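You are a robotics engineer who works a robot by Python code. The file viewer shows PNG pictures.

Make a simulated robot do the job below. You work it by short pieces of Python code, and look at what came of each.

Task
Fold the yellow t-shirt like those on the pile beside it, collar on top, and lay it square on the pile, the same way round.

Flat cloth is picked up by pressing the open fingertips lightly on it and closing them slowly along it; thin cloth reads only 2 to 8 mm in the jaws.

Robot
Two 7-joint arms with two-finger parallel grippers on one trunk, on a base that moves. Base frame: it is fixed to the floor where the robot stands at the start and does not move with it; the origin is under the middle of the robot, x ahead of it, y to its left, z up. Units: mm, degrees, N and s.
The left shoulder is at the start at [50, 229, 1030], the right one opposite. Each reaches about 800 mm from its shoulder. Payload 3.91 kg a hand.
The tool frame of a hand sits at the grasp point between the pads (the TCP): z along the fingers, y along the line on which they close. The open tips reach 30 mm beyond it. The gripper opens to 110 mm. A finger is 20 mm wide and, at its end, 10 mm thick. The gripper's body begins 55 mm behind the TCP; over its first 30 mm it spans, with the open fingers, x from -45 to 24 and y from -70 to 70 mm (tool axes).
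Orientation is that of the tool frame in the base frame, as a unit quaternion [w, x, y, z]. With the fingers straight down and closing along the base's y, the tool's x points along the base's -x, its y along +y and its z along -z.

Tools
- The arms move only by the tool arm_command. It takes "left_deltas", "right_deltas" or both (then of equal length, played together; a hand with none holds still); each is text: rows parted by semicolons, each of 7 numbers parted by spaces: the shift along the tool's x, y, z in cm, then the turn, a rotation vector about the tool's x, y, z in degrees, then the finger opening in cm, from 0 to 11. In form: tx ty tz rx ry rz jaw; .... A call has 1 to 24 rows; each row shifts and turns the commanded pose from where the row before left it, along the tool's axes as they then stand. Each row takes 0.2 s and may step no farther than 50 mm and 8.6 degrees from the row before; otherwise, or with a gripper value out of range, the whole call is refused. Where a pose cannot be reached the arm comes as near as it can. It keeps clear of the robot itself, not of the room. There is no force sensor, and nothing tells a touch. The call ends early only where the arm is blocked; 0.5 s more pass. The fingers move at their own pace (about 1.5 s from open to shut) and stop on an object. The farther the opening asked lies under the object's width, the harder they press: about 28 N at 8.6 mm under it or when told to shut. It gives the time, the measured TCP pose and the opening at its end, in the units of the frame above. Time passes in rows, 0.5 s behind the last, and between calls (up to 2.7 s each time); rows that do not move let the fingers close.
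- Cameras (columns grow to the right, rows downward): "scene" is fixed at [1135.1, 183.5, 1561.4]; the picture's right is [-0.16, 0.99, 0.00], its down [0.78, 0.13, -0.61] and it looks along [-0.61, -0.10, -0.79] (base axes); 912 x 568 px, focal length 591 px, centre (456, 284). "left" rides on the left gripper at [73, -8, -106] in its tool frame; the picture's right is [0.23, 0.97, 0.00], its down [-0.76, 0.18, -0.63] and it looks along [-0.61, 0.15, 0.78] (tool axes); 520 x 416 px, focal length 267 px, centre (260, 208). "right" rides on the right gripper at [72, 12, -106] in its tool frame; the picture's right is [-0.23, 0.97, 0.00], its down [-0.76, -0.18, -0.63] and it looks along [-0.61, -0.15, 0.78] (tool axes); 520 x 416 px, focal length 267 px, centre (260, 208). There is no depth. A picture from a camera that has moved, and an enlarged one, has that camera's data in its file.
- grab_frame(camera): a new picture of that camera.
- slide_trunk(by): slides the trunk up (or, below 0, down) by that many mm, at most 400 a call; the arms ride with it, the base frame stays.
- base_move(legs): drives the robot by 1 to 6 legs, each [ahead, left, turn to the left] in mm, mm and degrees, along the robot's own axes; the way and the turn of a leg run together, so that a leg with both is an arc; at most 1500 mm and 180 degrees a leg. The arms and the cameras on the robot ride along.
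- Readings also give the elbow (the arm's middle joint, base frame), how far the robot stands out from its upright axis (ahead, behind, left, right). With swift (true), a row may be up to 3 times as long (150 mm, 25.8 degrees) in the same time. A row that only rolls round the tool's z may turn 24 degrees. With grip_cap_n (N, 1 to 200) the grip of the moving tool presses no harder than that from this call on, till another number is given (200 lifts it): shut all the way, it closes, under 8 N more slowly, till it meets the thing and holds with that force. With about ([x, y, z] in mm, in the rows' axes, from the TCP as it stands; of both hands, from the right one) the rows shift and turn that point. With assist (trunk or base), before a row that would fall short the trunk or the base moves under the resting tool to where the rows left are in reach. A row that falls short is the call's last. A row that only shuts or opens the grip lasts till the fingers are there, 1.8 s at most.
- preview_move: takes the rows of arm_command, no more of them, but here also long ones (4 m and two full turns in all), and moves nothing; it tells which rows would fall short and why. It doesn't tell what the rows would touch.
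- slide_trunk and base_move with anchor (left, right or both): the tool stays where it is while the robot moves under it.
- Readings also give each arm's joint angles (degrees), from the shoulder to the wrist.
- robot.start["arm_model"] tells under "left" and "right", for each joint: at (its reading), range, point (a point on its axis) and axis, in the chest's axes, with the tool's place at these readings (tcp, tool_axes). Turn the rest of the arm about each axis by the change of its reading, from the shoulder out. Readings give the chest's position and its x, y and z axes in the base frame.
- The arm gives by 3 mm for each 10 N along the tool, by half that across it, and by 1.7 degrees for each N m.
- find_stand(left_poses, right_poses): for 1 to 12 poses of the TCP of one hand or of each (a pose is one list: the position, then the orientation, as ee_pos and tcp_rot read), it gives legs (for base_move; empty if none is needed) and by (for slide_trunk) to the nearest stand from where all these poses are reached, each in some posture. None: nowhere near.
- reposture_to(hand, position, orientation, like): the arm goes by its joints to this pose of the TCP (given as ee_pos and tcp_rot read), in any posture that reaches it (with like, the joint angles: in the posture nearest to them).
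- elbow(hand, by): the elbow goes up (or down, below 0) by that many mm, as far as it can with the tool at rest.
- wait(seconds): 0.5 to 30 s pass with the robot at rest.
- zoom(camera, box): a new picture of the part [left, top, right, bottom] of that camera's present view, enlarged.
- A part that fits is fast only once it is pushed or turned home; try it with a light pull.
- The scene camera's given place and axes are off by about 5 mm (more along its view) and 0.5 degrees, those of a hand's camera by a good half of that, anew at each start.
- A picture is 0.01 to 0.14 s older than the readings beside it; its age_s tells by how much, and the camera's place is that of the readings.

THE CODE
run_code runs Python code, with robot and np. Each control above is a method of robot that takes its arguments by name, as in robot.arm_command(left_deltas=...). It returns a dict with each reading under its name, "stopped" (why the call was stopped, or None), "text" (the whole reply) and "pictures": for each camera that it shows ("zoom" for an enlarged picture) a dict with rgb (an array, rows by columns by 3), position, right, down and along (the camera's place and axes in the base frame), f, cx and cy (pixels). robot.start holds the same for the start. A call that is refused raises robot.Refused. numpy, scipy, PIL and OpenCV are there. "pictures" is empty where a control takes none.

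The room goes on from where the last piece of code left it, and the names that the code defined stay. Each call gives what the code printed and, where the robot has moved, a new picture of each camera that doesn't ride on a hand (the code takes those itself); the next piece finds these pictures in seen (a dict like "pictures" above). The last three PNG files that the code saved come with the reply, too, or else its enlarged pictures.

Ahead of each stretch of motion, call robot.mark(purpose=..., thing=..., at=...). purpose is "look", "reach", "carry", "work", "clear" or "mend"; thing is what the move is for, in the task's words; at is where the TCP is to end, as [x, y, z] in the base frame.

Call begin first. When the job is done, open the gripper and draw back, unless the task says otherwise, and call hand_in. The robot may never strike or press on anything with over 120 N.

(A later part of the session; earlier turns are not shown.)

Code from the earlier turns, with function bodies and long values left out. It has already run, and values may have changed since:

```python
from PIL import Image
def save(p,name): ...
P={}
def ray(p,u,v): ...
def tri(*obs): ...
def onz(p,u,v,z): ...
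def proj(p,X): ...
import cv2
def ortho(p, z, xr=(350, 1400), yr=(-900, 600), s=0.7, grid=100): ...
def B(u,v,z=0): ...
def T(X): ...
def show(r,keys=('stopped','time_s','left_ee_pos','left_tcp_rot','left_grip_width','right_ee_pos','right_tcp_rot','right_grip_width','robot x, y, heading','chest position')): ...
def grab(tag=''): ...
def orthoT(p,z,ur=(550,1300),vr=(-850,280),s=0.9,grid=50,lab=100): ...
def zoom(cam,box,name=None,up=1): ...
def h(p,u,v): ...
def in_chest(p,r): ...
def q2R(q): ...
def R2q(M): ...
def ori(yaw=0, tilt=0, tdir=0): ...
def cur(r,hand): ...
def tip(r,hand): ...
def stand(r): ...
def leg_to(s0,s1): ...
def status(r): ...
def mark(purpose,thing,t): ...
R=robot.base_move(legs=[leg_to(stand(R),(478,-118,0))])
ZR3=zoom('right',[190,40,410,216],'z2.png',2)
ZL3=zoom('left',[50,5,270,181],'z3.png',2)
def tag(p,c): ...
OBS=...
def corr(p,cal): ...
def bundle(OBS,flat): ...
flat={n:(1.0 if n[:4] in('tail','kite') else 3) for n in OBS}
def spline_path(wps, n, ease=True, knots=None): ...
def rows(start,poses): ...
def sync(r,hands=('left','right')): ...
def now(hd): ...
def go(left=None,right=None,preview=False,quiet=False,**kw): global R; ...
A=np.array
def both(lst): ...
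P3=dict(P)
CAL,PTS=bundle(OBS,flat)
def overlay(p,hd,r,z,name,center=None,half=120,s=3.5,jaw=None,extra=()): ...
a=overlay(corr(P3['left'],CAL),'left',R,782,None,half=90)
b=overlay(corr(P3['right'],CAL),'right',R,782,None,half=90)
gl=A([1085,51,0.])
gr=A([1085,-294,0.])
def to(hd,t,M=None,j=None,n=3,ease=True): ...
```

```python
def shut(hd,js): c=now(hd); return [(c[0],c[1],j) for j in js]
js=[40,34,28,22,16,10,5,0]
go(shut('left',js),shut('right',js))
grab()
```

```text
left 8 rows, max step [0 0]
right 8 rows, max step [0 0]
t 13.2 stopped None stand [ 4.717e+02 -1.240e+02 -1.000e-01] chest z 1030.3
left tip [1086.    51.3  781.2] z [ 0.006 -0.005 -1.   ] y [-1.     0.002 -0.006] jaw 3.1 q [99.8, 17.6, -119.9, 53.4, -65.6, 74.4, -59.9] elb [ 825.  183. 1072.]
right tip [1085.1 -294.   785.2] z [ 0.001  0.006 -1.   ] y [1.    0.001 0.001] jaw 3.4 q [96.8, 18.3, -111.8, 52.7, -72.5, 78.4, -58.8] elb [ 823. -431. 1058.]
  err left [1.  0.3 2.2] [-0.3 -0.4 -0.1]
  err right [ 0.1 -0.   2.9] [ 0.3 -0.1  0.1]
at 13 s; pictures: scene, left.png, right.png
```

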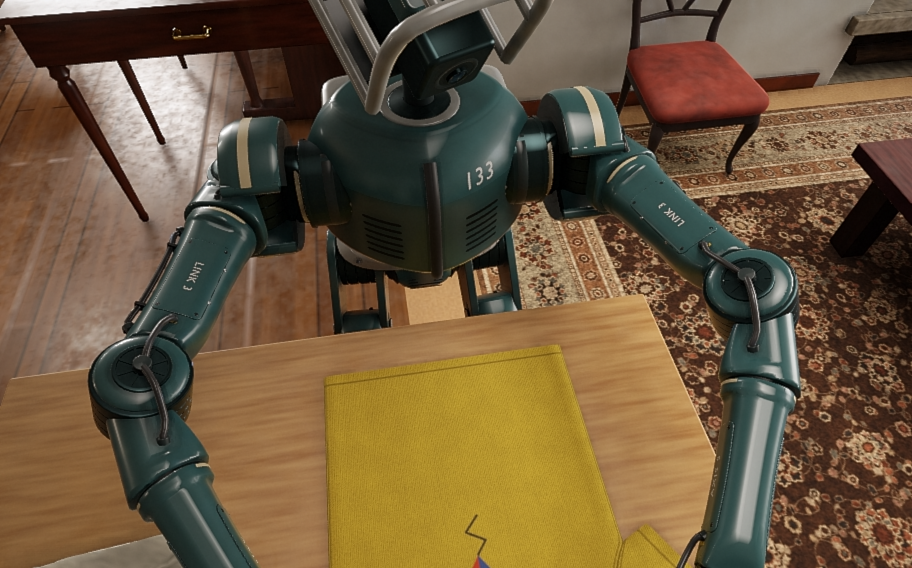

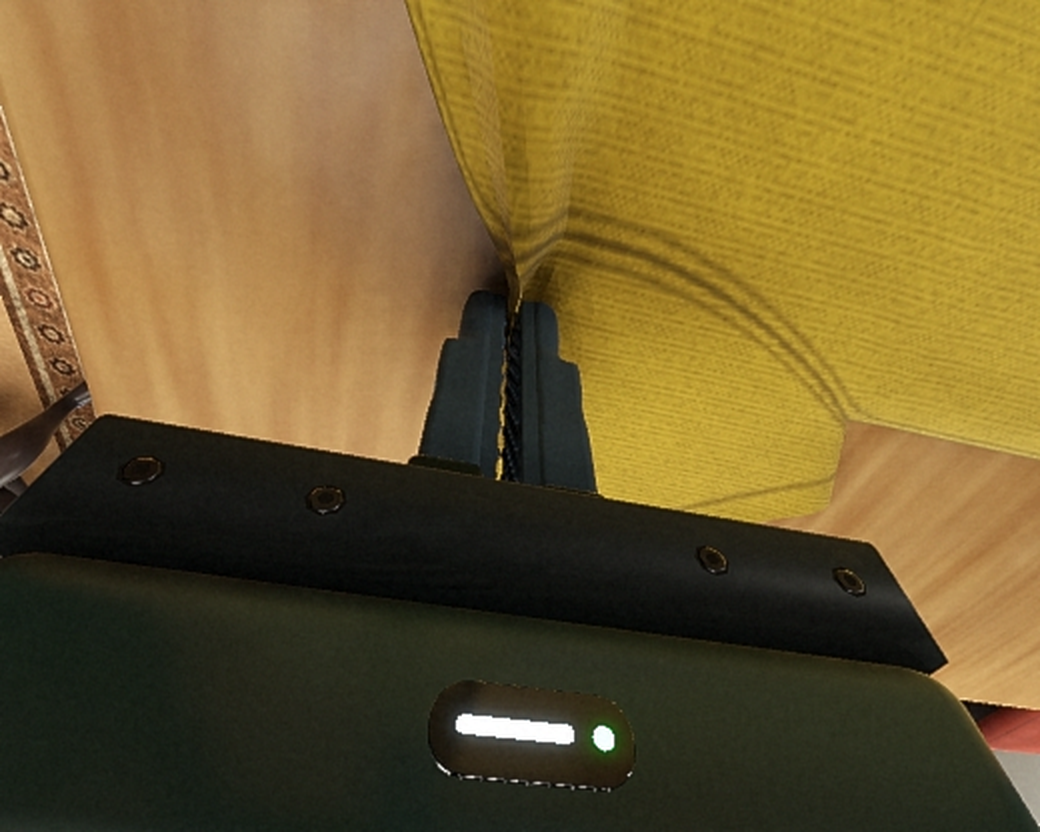

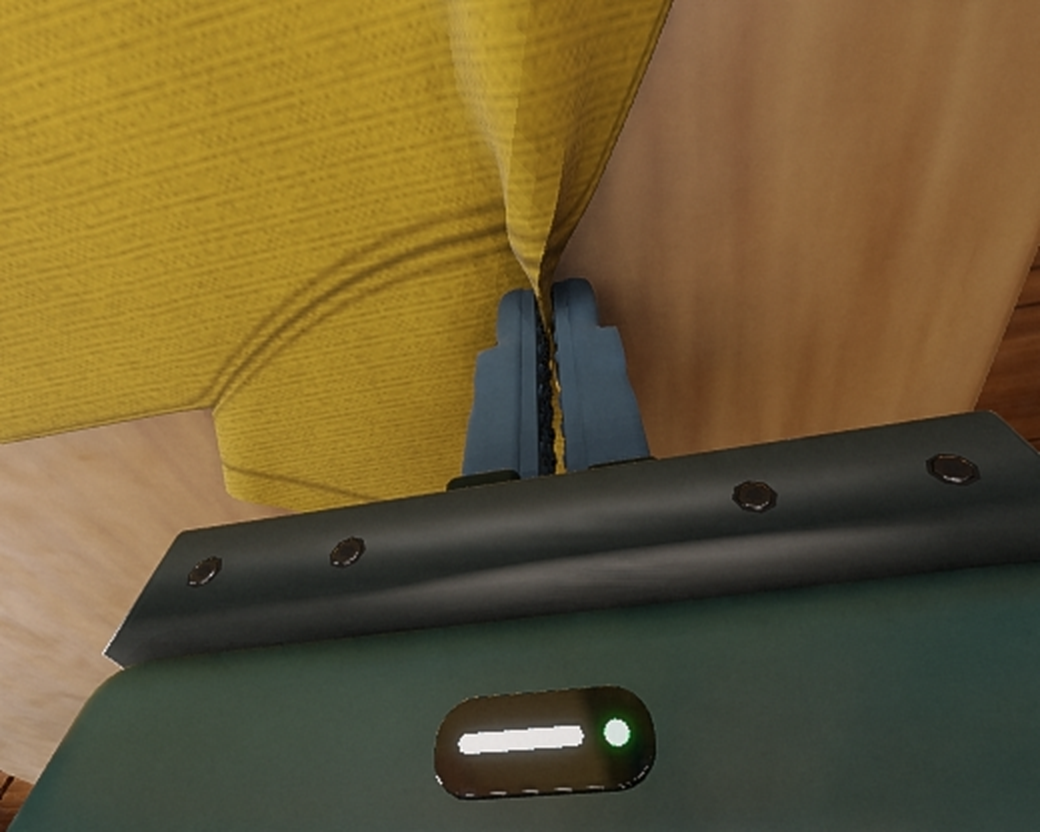

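```python
VC=-121.5
def both(lst,dz=3):
    L=[(A([u,VC+w,z]),ori(90,t,0),j) for u,w,z,t,j in lst]; Rr=[(A([u,VC-w,z+dz]),ori(-90,t,0),j) for u,w,z,t,j in lst]
    return L,Rr
L,Rr=both([(1085,172,870,3,0),(1105,171.5,1030,25,0),(1140,171,1150,45,0),(1168,171,1203,53,0)])
pl=spline_path([now('left')]+L,20); pr=spline_path([now('right')]+Rr,20)
r=go(pl,pr,preview=True)
if 'would fall short' not in r['text']:
    mark('work','yellow t-shirt: turn it face down',(1144,50,1221))
    go(pl,pr); grab()
```

```text
left 20 rows, max step [24.3  3.9]
right 20 rows, max step [24.3  3.9]
every row is in reach
left 20 rows, max step [24.3  3.9]
right 20 rows, max step [24.3  3.9]
t 18.4 stopped None stand [ 4.717e+02 -1.240e+02 -1.000e-01] chest z 1030.1
left tip [1168.6   48.8 1203.9] z [ 0.803 -0.    -0.596] y [-0.596  0.003 -0.803] jaw 3.1 q [134.1, 18.9, -114.5, 54.7, -81.1, 62.6, -54.4] elb [ 747.  190. 1232.]
right tip [1167.2 -293.7 1206.7] z [ 0.802 -0.004 -0.597] y [0.597 0.002 0.802] jaw 3.4 q [129.9, 19.5, -104.7, 53.7, -89.1, 67.2, -54.6] elb [ 756. -436. 1218.]
  err left [ 0.6 -0.7  0.9] [ 0.1 -0.4 -0.1]
  err right [-0.8 -1.2  0.7] [-0.2 -0.4 -0.1]
at 19 s; pictures: scene, left.png, right.png
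```

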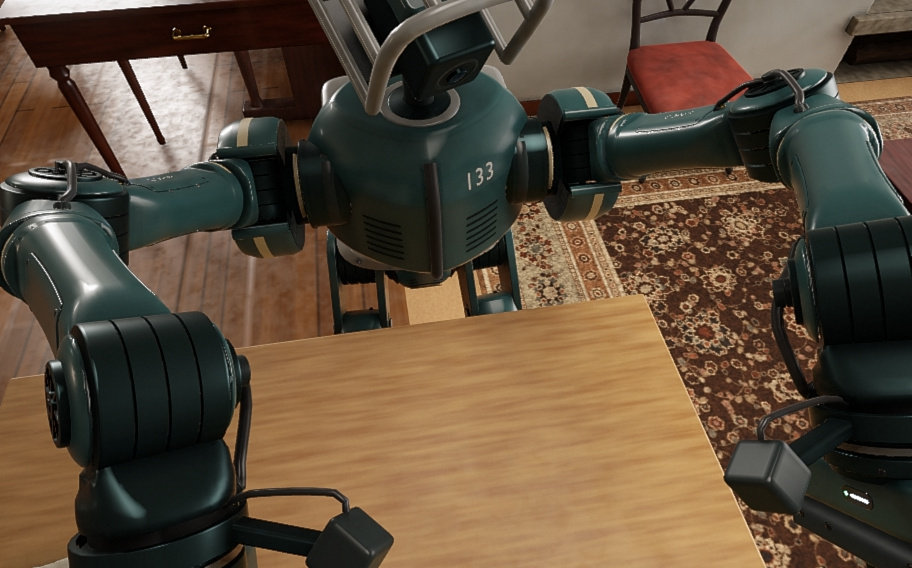

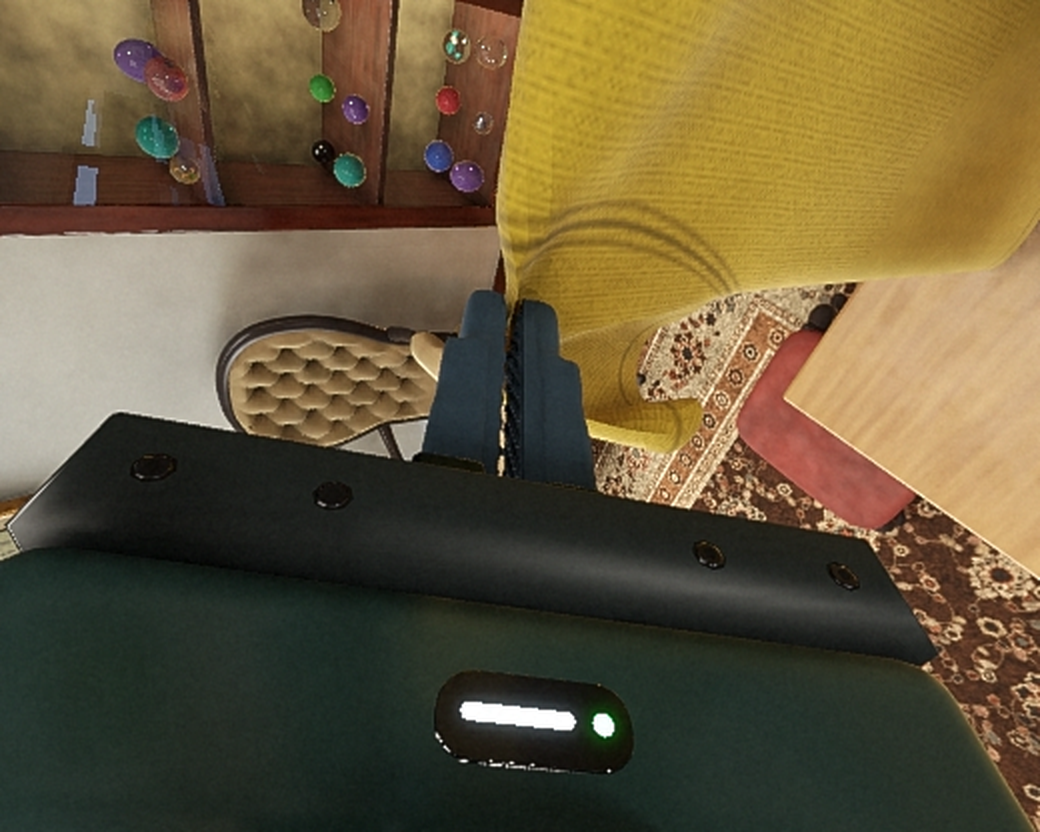

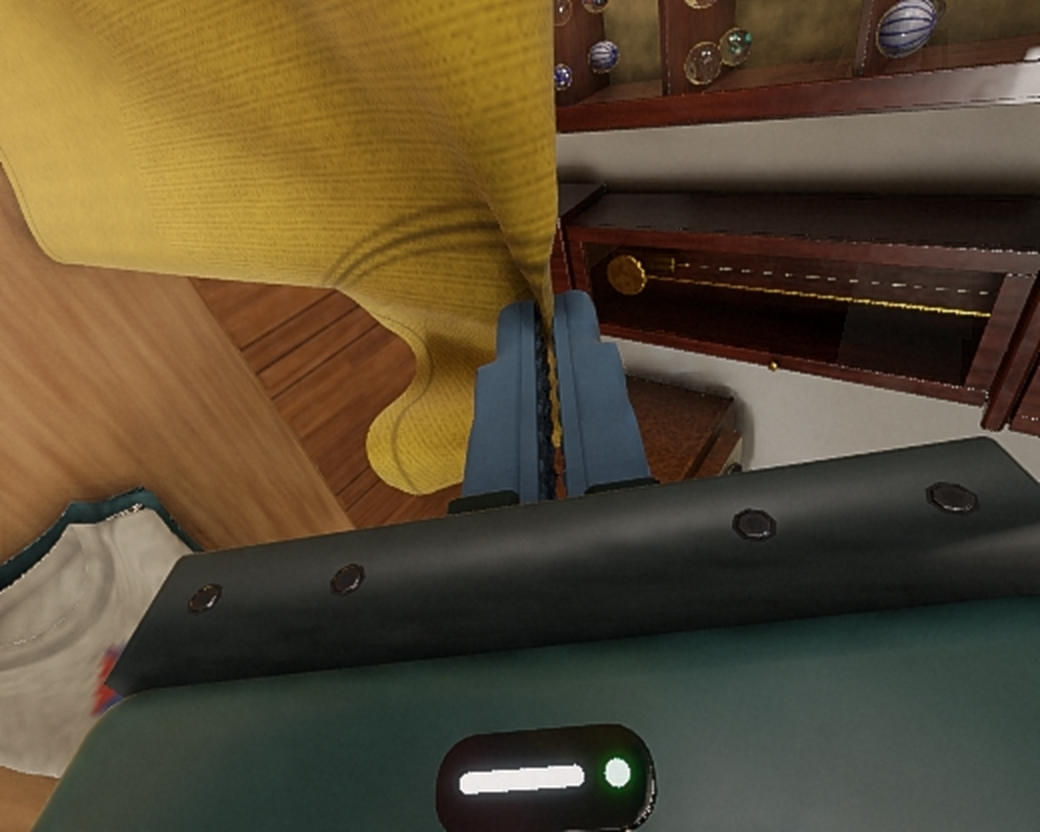

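```python
P4=dict(P); tag(P4['left'],'left');tag(P4['right'],'right')
def onv(p,u,v,vv):
    o,d=ray(p,u,v); o=T(o);d=T(d); return o+d*(vv-o[1])/d[1]
for c,px,vv in (('left',(1003,263),58),('right',(53,260),-302)):
    q=corr(P4[c],CAL)
    print(c,onv(q,px[0]/2,px[1]/2,vv).round(0),T(onz(q,px[0]/2,px[1]/2,783)).round(0),T(onz(q,px[0]/2,px[1]/2,795)).round(0))
zoom('left',[400,60,520,156],'z1.png',2);zoom('right',[0,50,120,146],'z2.png',2)
```

```text
left [1152.   58.  672.] [1136.   43.  783.] [1135.   42.  795.]
right [1150. -302.  727.] [1141. -294.  783.] [1140. -292.  795.]
at 21 s; pictures: z1.png, z2.png
```

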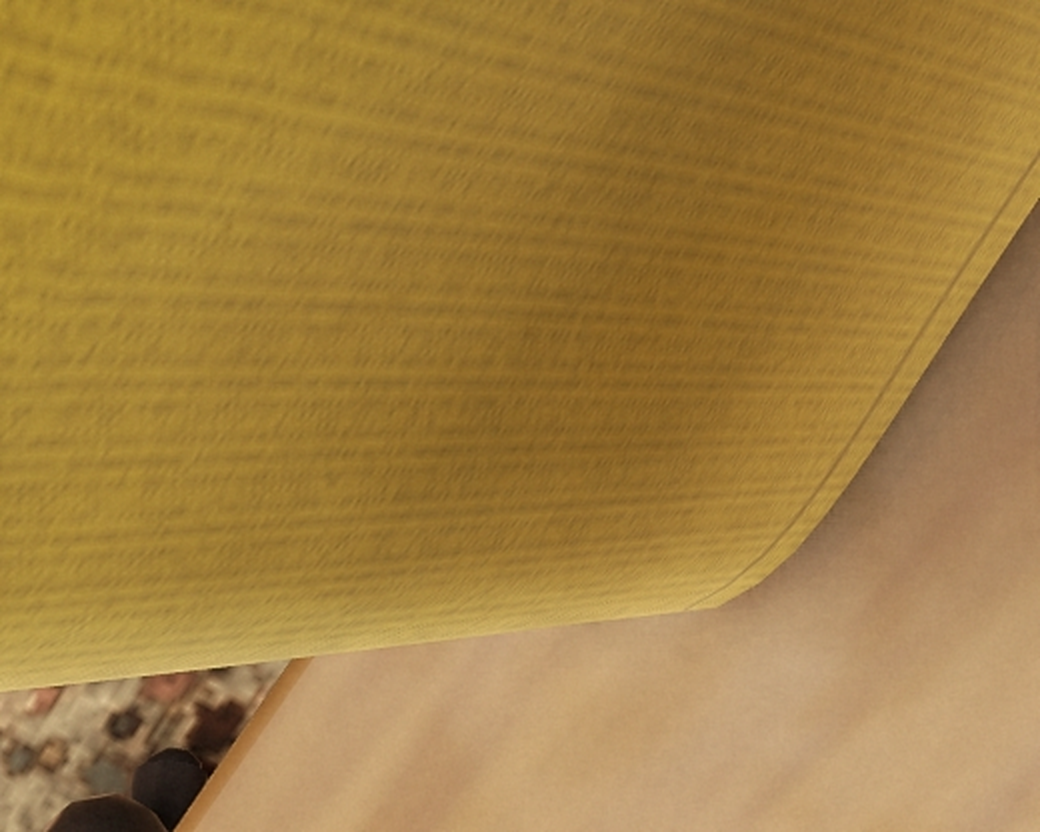

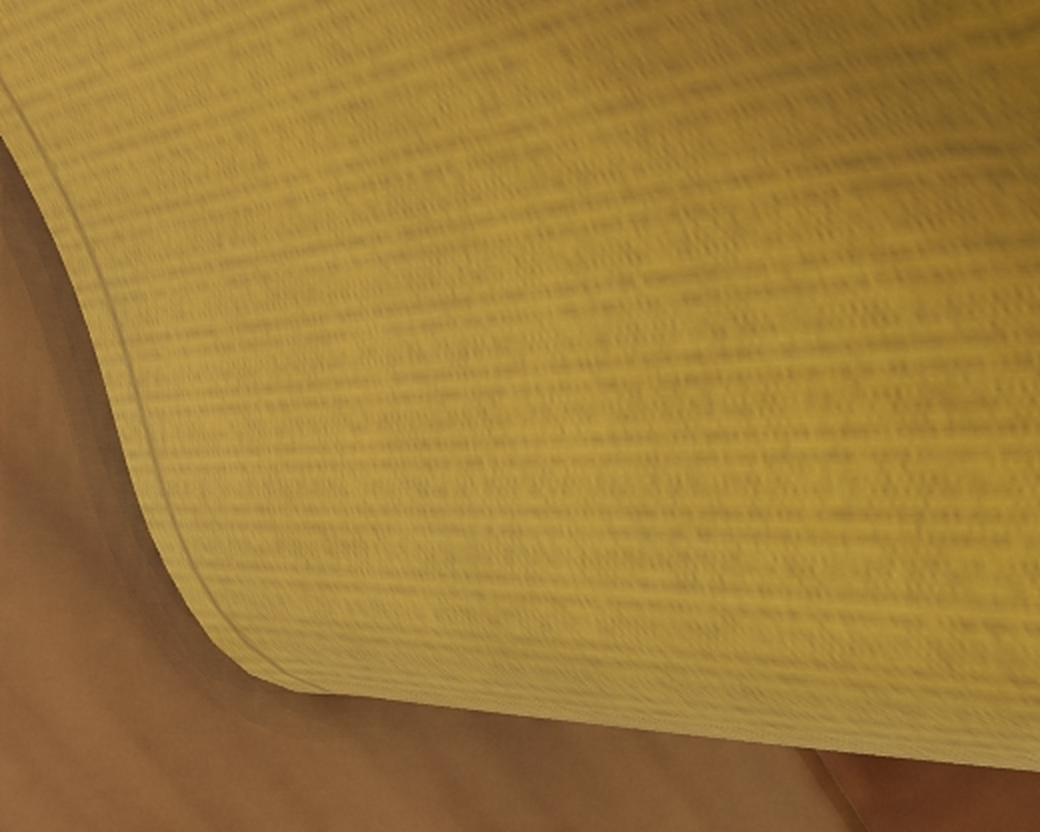

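```python
for c,pxs in (('left',[(400+120*x/1040,60+96*y/832) for x,y in ((720,607),(800,548),(900,410),(1040,200))]),('right',[(120*x/1040,50+96*y/832) for x,y in ((310,692),(215,645),(130,470),(70,270),(0,135))])):
    q=corr(P4[c],CAL)
    print(c,[T(onz(q,*px,783)).round(0).tolist() for px in pxs])
```

```text
left [[1156.0, 51.0, 783.0], [1152.0, 38.0, 783.0], [1154.0, 15.0, 783.0], [1157.0, -16.0, 783.0]]
right [[1151.0, -298.0, 783.0], [1144.0, -287.0, 783.0], [1151.0, -260.0, 783.0], [1162.0, -234.0, 783.0], [1165.0, -216.0, 783.0]]
at 21 s; pictures: none, as the robot has not moved
```

```python
L,Rr=both([(1135,171,1186,51,0),(1030,171,1092,43,0),(915,171.5,985,33,0)])
pl=spline_path([now('left')]+L,14); pr=spline_path([now('right')]+Rr,14)
r=go(pl,pr,preview=True)
if 'would fall short' not in r['text']:
    mark('work','yellow t-shirt: lay it face down',(685,50,825))
    go(pl,pr)
    R=robot.base_move(legs=[leg_to(stand(R),(320,-122,0))],anchor='both'); status(R)
    grab()
```

```text
left 14 rows, max step [27.5  1.8]
right 14 rows, max step [27.5  1.8]
every row is in reach
left 14 rows, max step [27.5  1.8]
right 14 rows, max step [27.5  1.8]
t 24.0 stopped None stand [ 4.717e+02 -1.240e+02 -1.000e-01] chest z 1029.7
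left tip [916.   50.3 985.4] z [ 0.545  0.    -0.838] y [-0.838  0.    -0.545] jaw 2.9 q [147.4, 44.9, -124.0, 126.7, -85.5, 67.3, -14.0] elb [ 661.  314. 1218.]
right tip [ 915.1 -294.3  988.8] z [ 0.546 -0.002 -0.838] y [ 0.838 -0.001  0.546] jaw 3.1 q [137.1, 48.4, -111.6, 126.3, -89.0, 75.7, -14.2] elb [ 678. -571. 1186.]
  err left [1.  0.3 0.4] [ 0.  -0.1  0. ]
  err right [ 0.1 -1.3  0.8] [-0.  -0.1 -0.1]
t 27.6 stopped None stand [ 3.217e+02 -1.212e+02 -3.000e-01] chest z 1030.5
left tip [913.9  50.2 984.5] z [ 0.55  -0.001 -0.835] y [-0.835  0.001 -0.55 ] jaw 2.9 q [131.3, 32.6, -123.1, 93.5, -84.3, 61.1, -32.5] elb [ 582.  262. 1201.]
right tip [ 913.3 -294.   988.8] z [ 0.548  0.    -0.837] y [0.837 0.    0.548] jaw 3.1 q [124.5, 36.0, -112.4, 93.1, -90.0, 68.4, -33.3] elb [ 590. -516. 1172.]
at 28 s; pictures: scene, left.png, right.png
```

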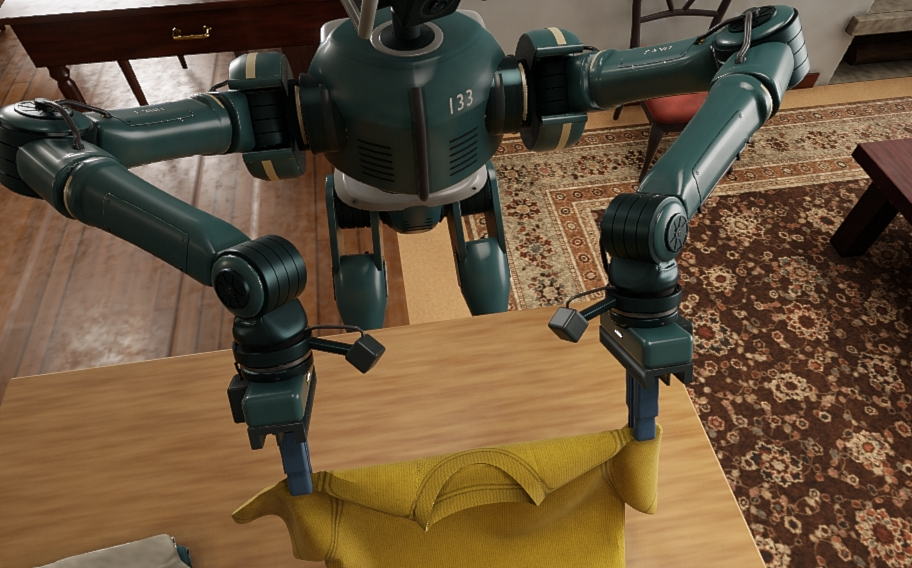

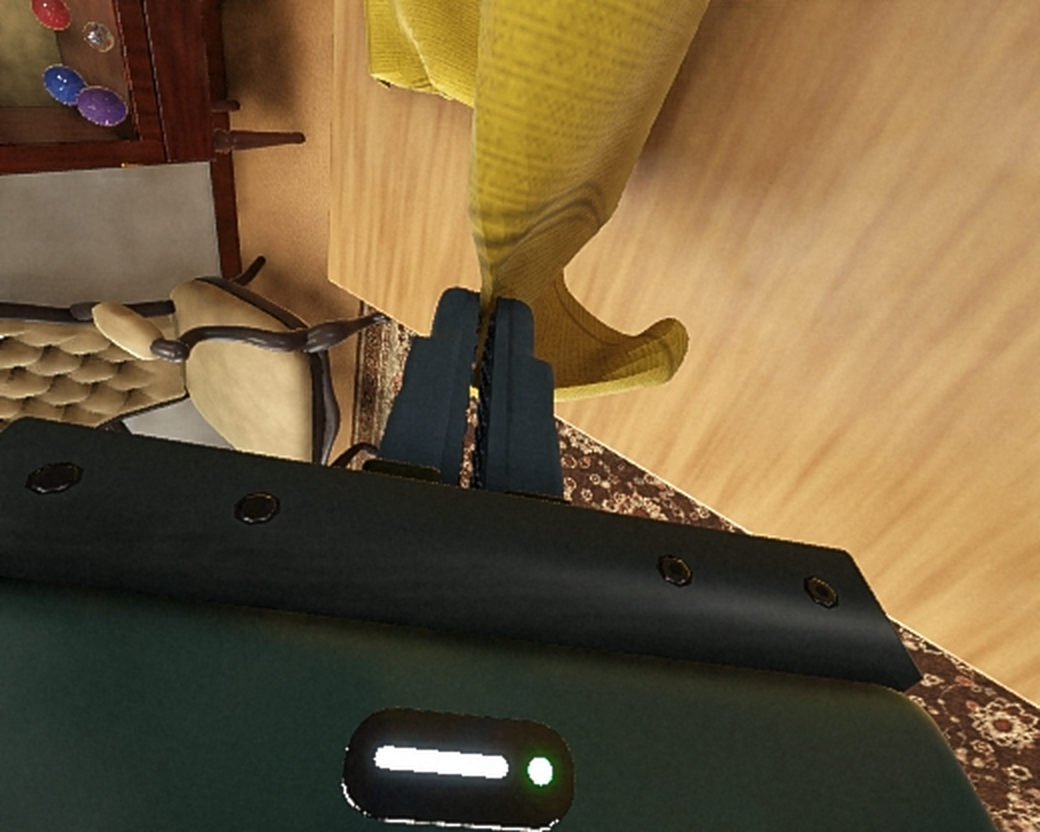

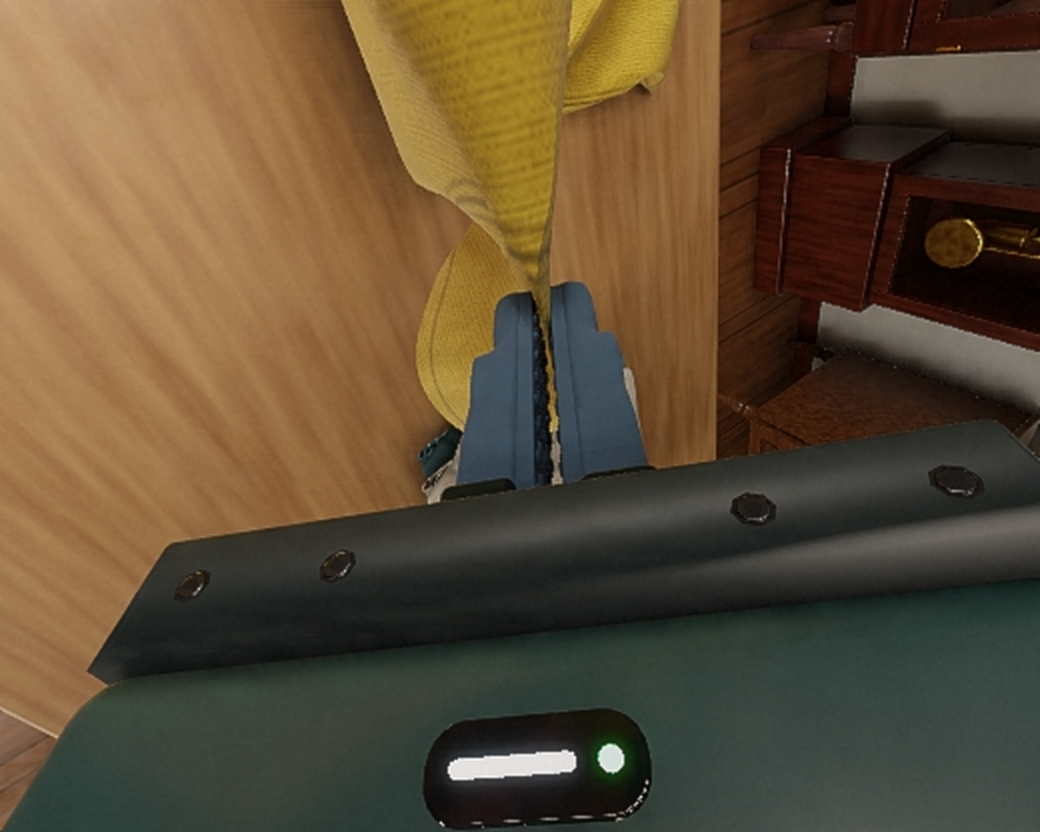

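```python
P5=dict(P); tag(P5['left'],'left');tag(P5['right'],'right')
a=zoom('left',[165,0,265,80],'z1.png',2);b=zoom('right',[265,0,365,80],'z2.png',2);c=zoom('scene',[220,380,680,568],'z3.png')
for cn,pxs in (('left',[(372,75),(368,0),(470,105)]),('right',[(662,85),(678,0),(565,112)])):
    q=corr(P5[cn],CAL)
    print(cn,[T(onz(q,px[0]/2,px[1]/2,785)).round(0).tolist() for px in pxs])
```

```text
left [[1159.0, 47.0, 785.0], [1167.0, 6.0, 785.0], [1074.0, 41.0, 785.0]]
right [[1151.0, -297.0, 785.0], [1169.0, -254.0, 785.0], [1069.0, -291.0, 785.0]]
at 30 s; pictures: z1.png, z2.png, z3.png
```

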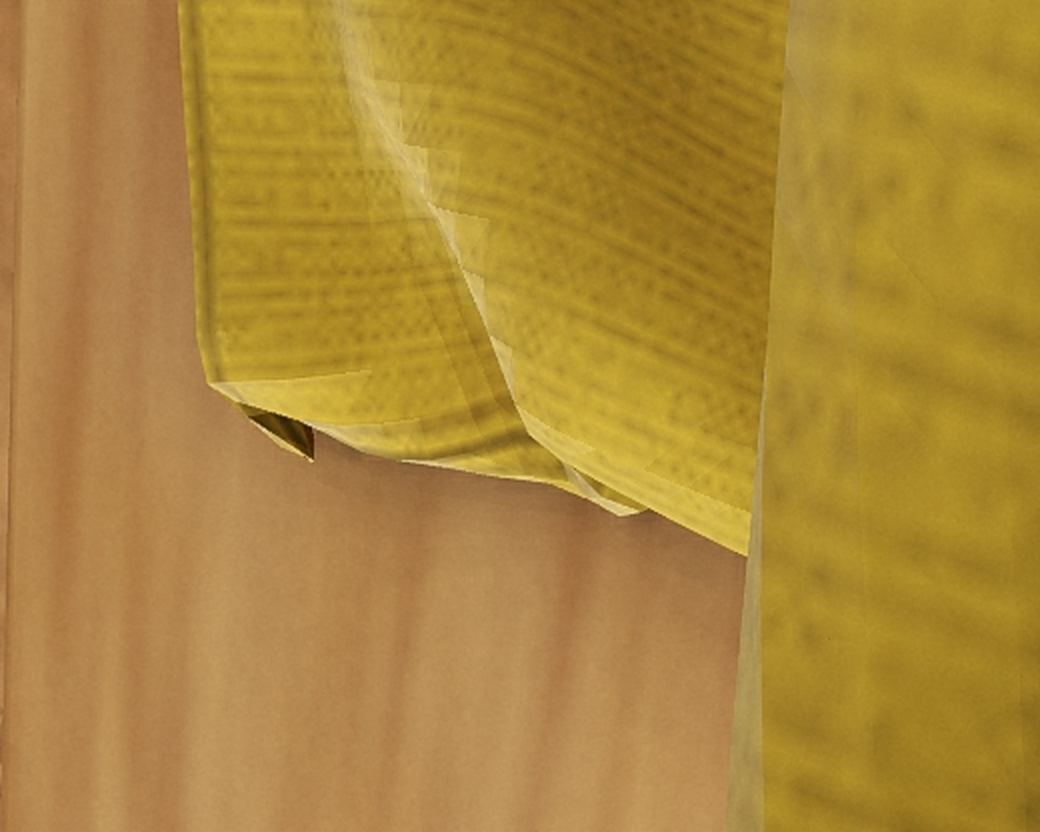

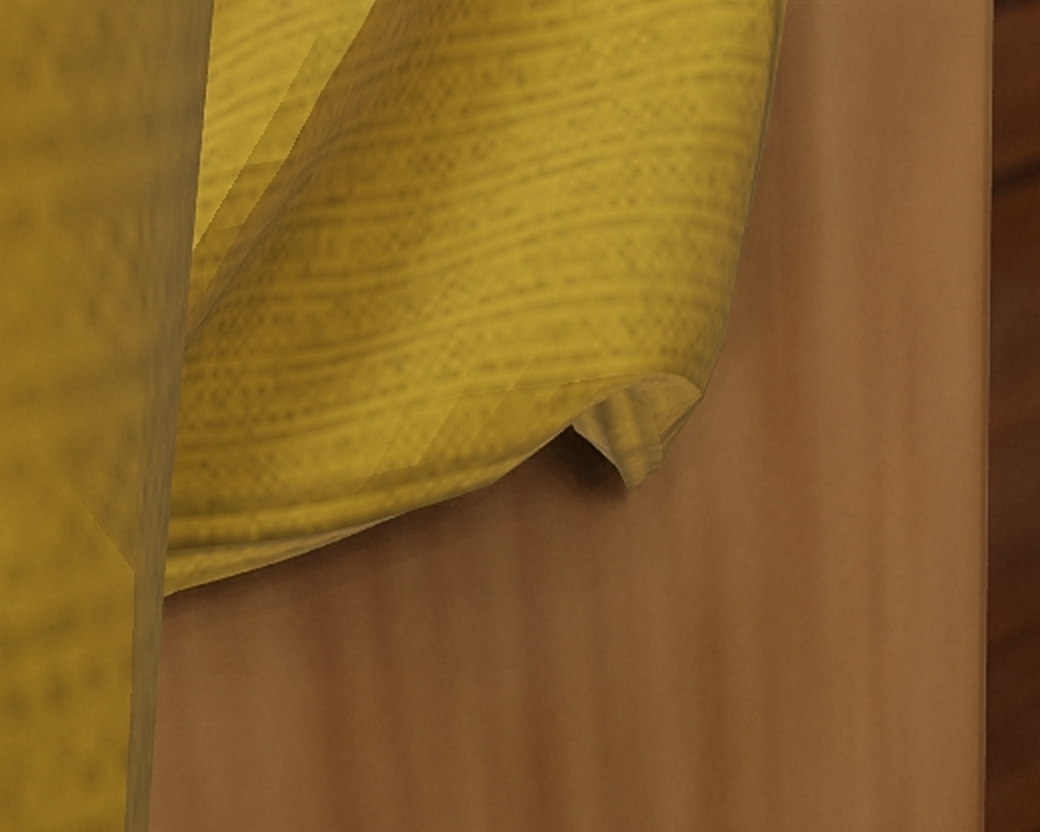

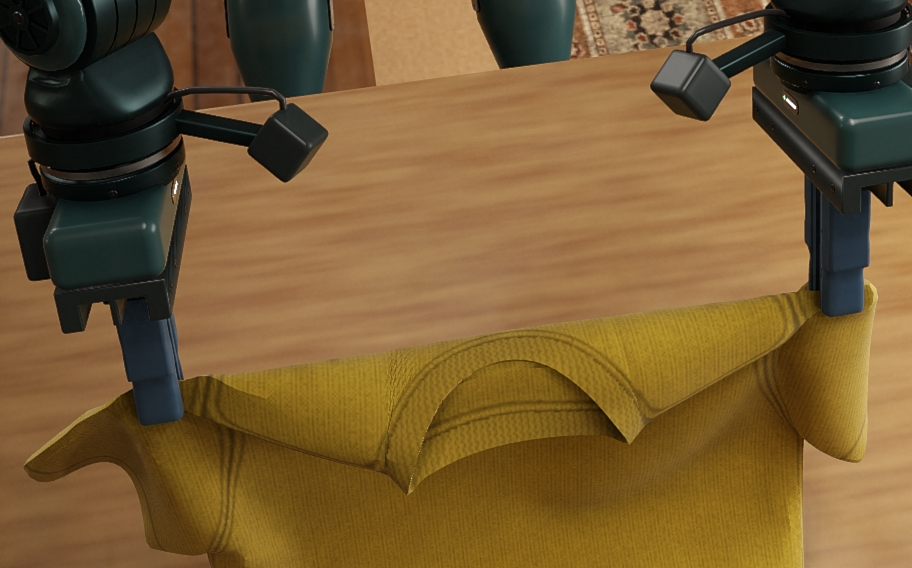

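```python
L,Rr=both([(800,172,885,33,0),(730,172,825,33,0),(688,172,802,33,0)])
pl=spline_path([now('left')]+L,13); pr=spline_path([now('right')]+Rr,13)
r=go(pl,pr,preview=True)
if 'would fall short' not in r['text']:
    go(pl,pr); grab()
```

```text
left 13 rows, max step [26.8  0. ]
right 13 rows, max step [26.8  0. ]
left hand would fall short: row 12, 13 (row 12: joint 4 at its end (1 is at the shoulder); short by 15.0 mm and 0.0 degrees; the last pose is in reach with the trunk moved by 100.0 mm; with assist the robot looks for a place from which the rows are in reach)
right hand would fall short: row 12, 13 (row 12: joint 4 at its end (1 is at the shoulder); short by 18.0 mm and 0.0 degrees; the last pose is in reach with the trunk moved by 100.0 mm; with assist the robot looks for a place from which the rows are in reach)
at 30 s; pictures: scene
```

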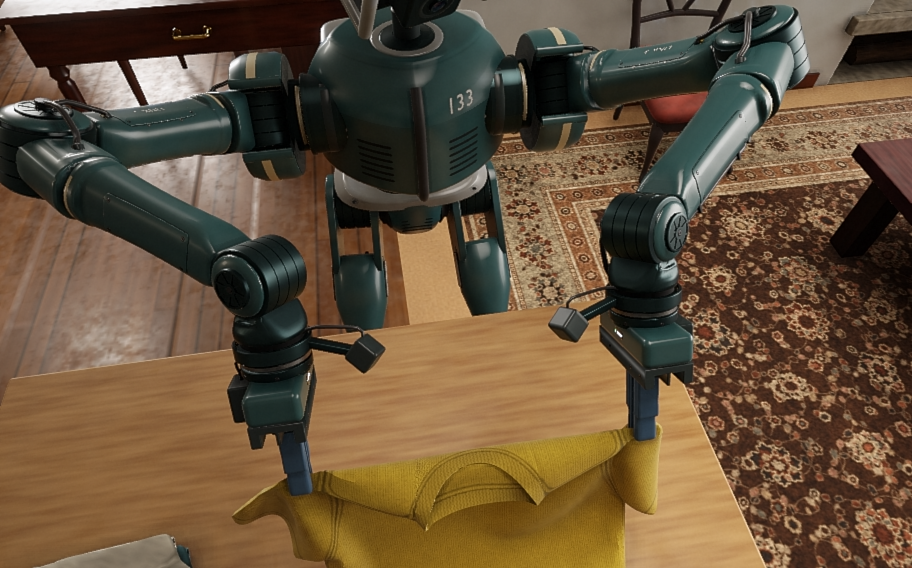

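```python
L,Rr=both([(800,172,885,29,0),(730,172,825,23,0),(688,172,798,19,0)])
pl=spline_path([now('left')]+L,13); pr=spline_path([now('right')]+Rr,13)
r=go(pl,pr,preview=True)
if 'would fall short' not in r['text']:
    go(pl,pr); grab()
```

```text
left 13 rows, max step [26.5  2.1]
right 13 rows, max step [26.5  2.1]
every row is in reach
left 13 rows, max step [26.5  2.1]
right 13 rows, max step [26.5  2.1]
t 33.3 stopped None stand [ 3.219e+02 -1.212e+02 -3.000e-01] chest z 1030.1
left tip [688.9  50.5 795.9] z [ 0.334  0.002 -0.943] y [-0.943  0.003 -0.334] jaw 2.9 q [116.9, 46.7, -125.3, 138.9, -110.0, 67.1, 4.7] elb [ 578.  325. 1121.]
right tip [ 687.7 -293.8  800.9] z [ 0.329  0.001 -0.944] y [ 0.944 -0.     0.329] jaw 3.1 q [117.0, 48.5, -124.2, 139.1, -108.9, 67.7, 2.7] elb [ 570. -570. 1119.]
  err left [ 0.9  0.  -2.1] [ 0.2 -0.5 -0.1]
  err right [-0.3 -0.3 -0.1] [ 0.1 -0.2  0. ]
at 34 s; pictures: scene, left.png, right.png
```

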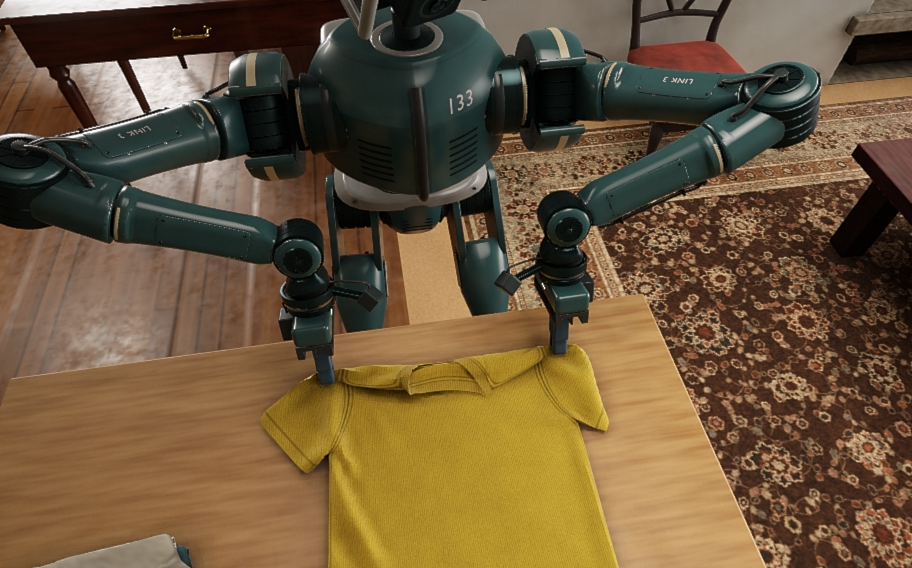

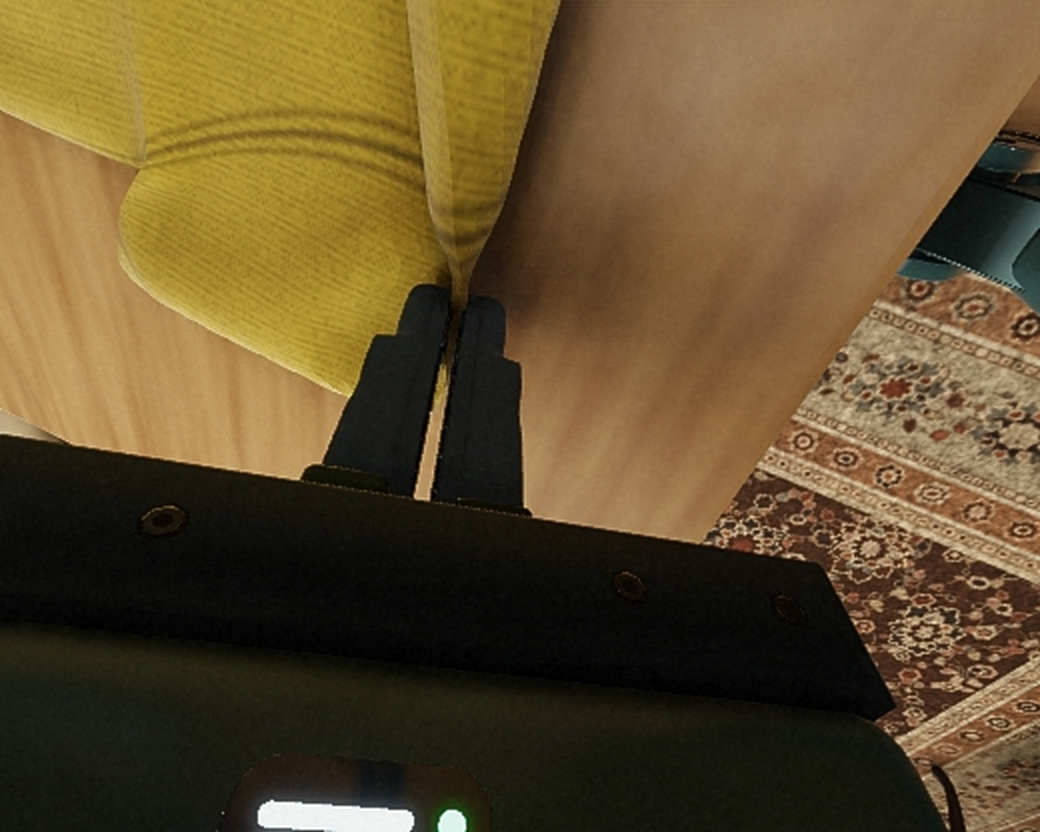

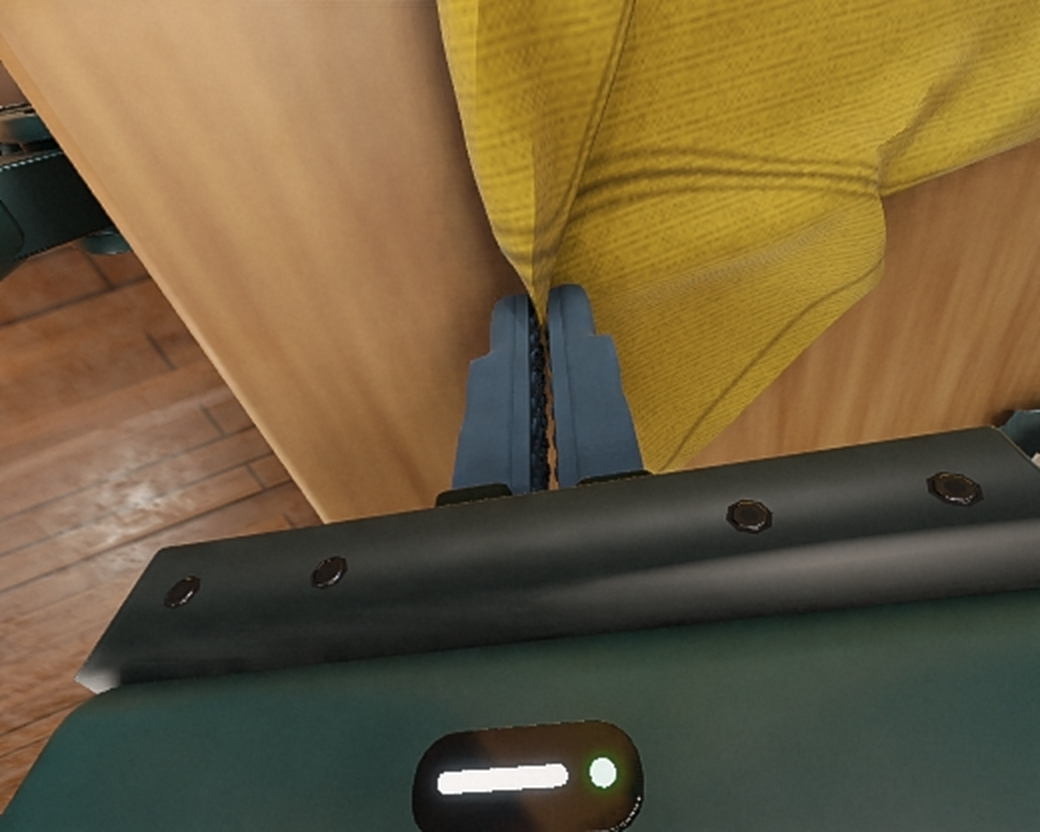

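```python
a=zoom('scene',[250,320,450,490],'z1.png');b=zoom('scene',[450,320,650,450],'z2.png')
S5=tag(seen['scene'],'scene')
Image.fromarray(orthoT(corr(S5,CAL),785,ur=(560,1060),vr=(-450,250),s=1.4)).save('o.png')
```

```text
at 34 s; pictures: z1.png, z2.png, o.png
```

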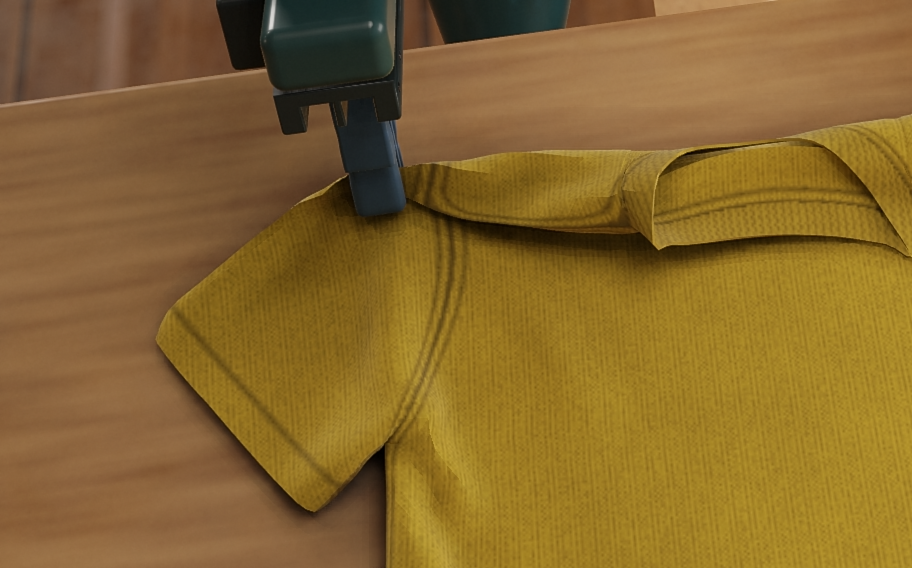

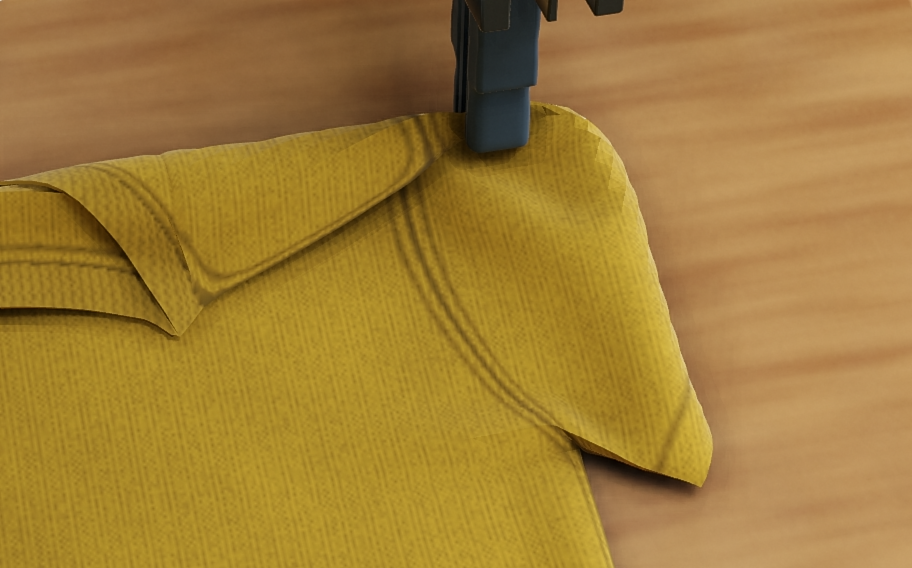

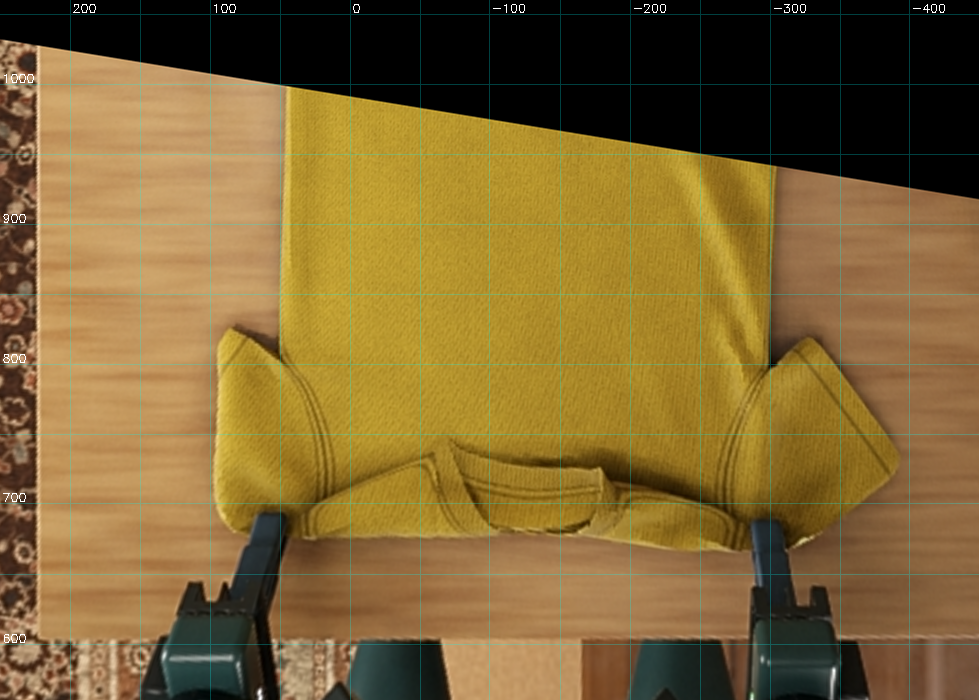

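```python
L,Rr=both([(686,172,799,18,16),(672,172,812,13,22),(655,172,835,7,26),(655,172,880,5,34)])
kn=[0,2,4,6,8]
pl=spline_path([now('left')]+L,9,ease=False,knots=kn); pr=spline_path([now('right')]+Rr,9,ease=False,knots=kn)
r=go(pl,pr,preview=True)
if 'would fall short' not in r['text']:
    mark('clear','yellow t-shirt',(655,50,910))
    go(pl,pr); grab()
```

```text
left 9 rows, max step [23.2  2.7]
right 9 rows, max step [23.2  2.7]
every row is in reach
left 9 rows, max step [23.2  2.7]
right 9 rows, max step [23.2  2.7]
t 35.8 stopped None stand [ 3.219e+02 -1.212e+02 -3.000e-01] chest z 1030.4
left tip [655.4  50.8 877.8] z [ 0.094 -0.004 -0.996] y [-0.996 -0.002 -0.094] jaw 33.8 q [127.9, 49.5, -115.7, 133.7, -74.9, 76.0, -12.2] elb [ 548.  333. 1156.]
right tip [ 654.2 -294.2  882.7] z [ 0.092  0.005 -0.996] y [0.996 0.001 0.092] jaw 33.5 q [127.6, 50.8, -114.3, 133.6, -74.3, 77.5, -13.5] elb [ 542. -577. 1152.]
  err left [ 0.4  0.3 -2.2] [-0.2 -0.4  0.1]
  err right [-0.8 -0.7 -0.3] [ 0.3 -0.3  0.1]
at 36 s; pictures: scene, left.png, right.png
```

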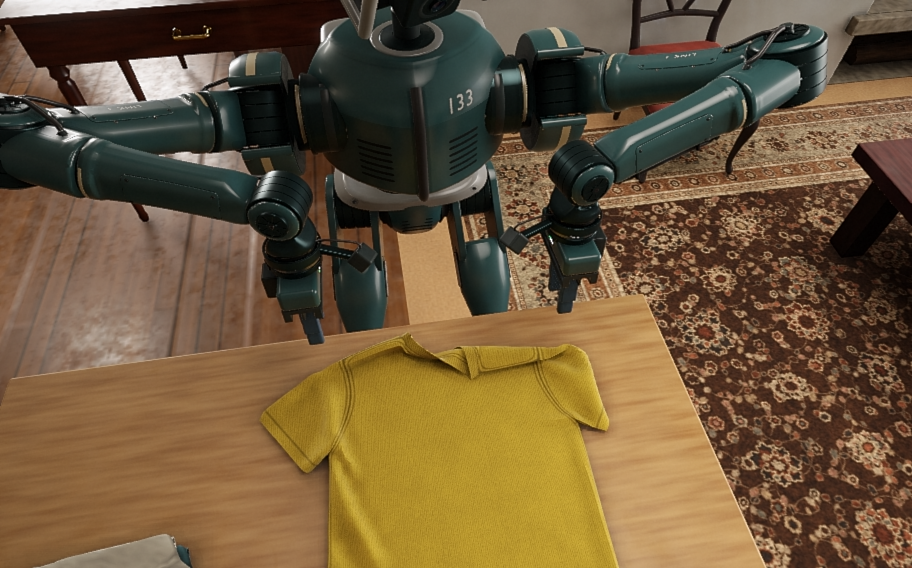

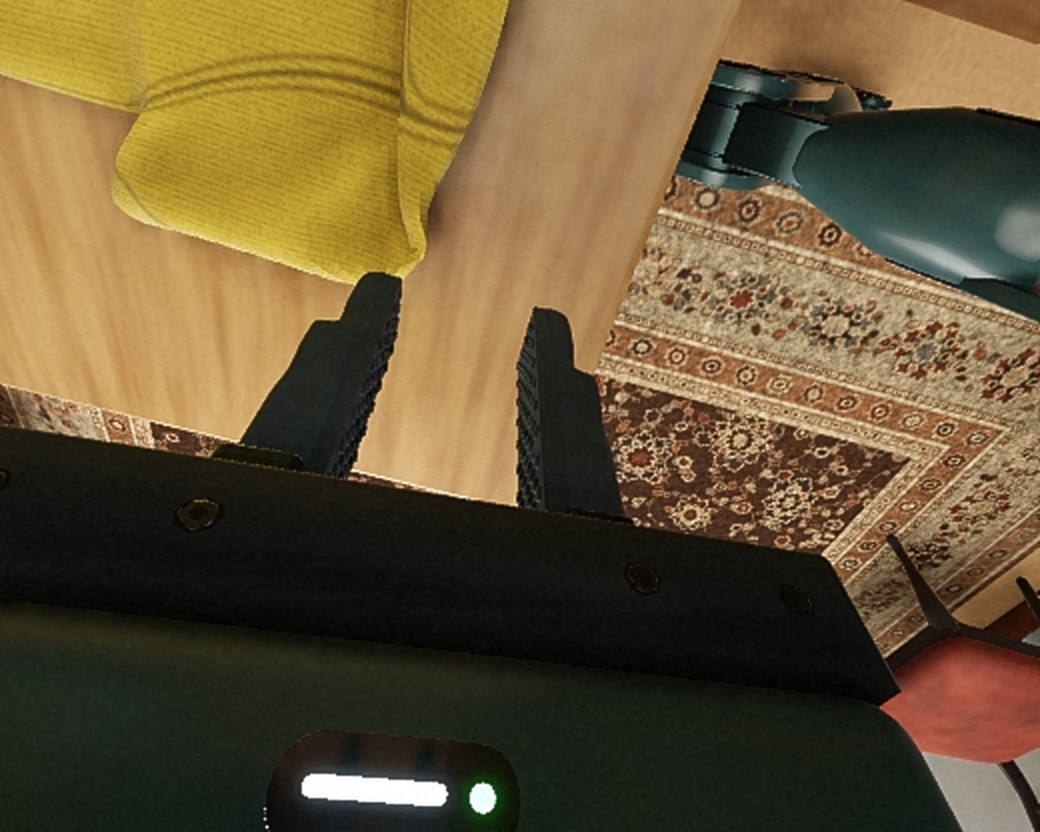

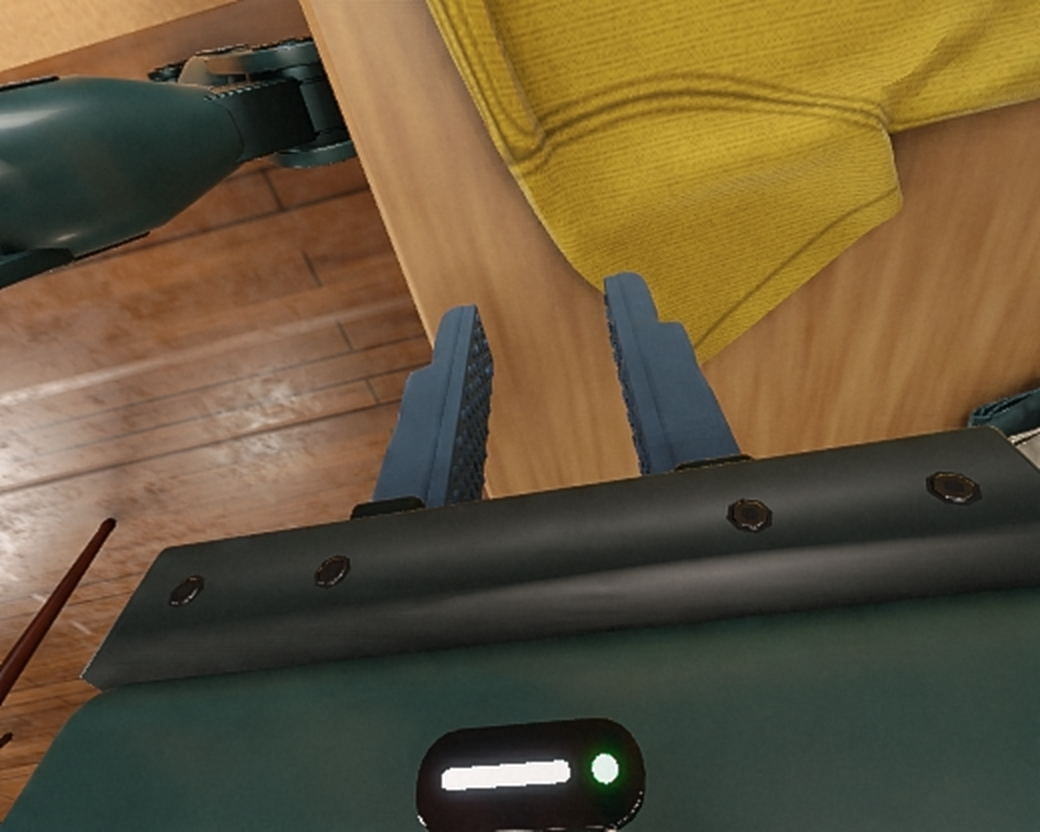

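```python
P6=dict(P); tag(P6['left'],'left');tag(P6['right'],'right')
Z6=tag(zoom('scene',[380,305,620,455],'z1.png'),'scene')
S6=tag(robot.grab_frame(camera='scene')['pictures']['scene'],'scene')
Image.fromarray(orthoT(corr(Z6,CAL),790,ur=(580,860),vr=(-220,140),s=2.8,grid=20,lab=40)).save('o.png')
```

```text
at 36 s; pictures: z1.png, o.png
```

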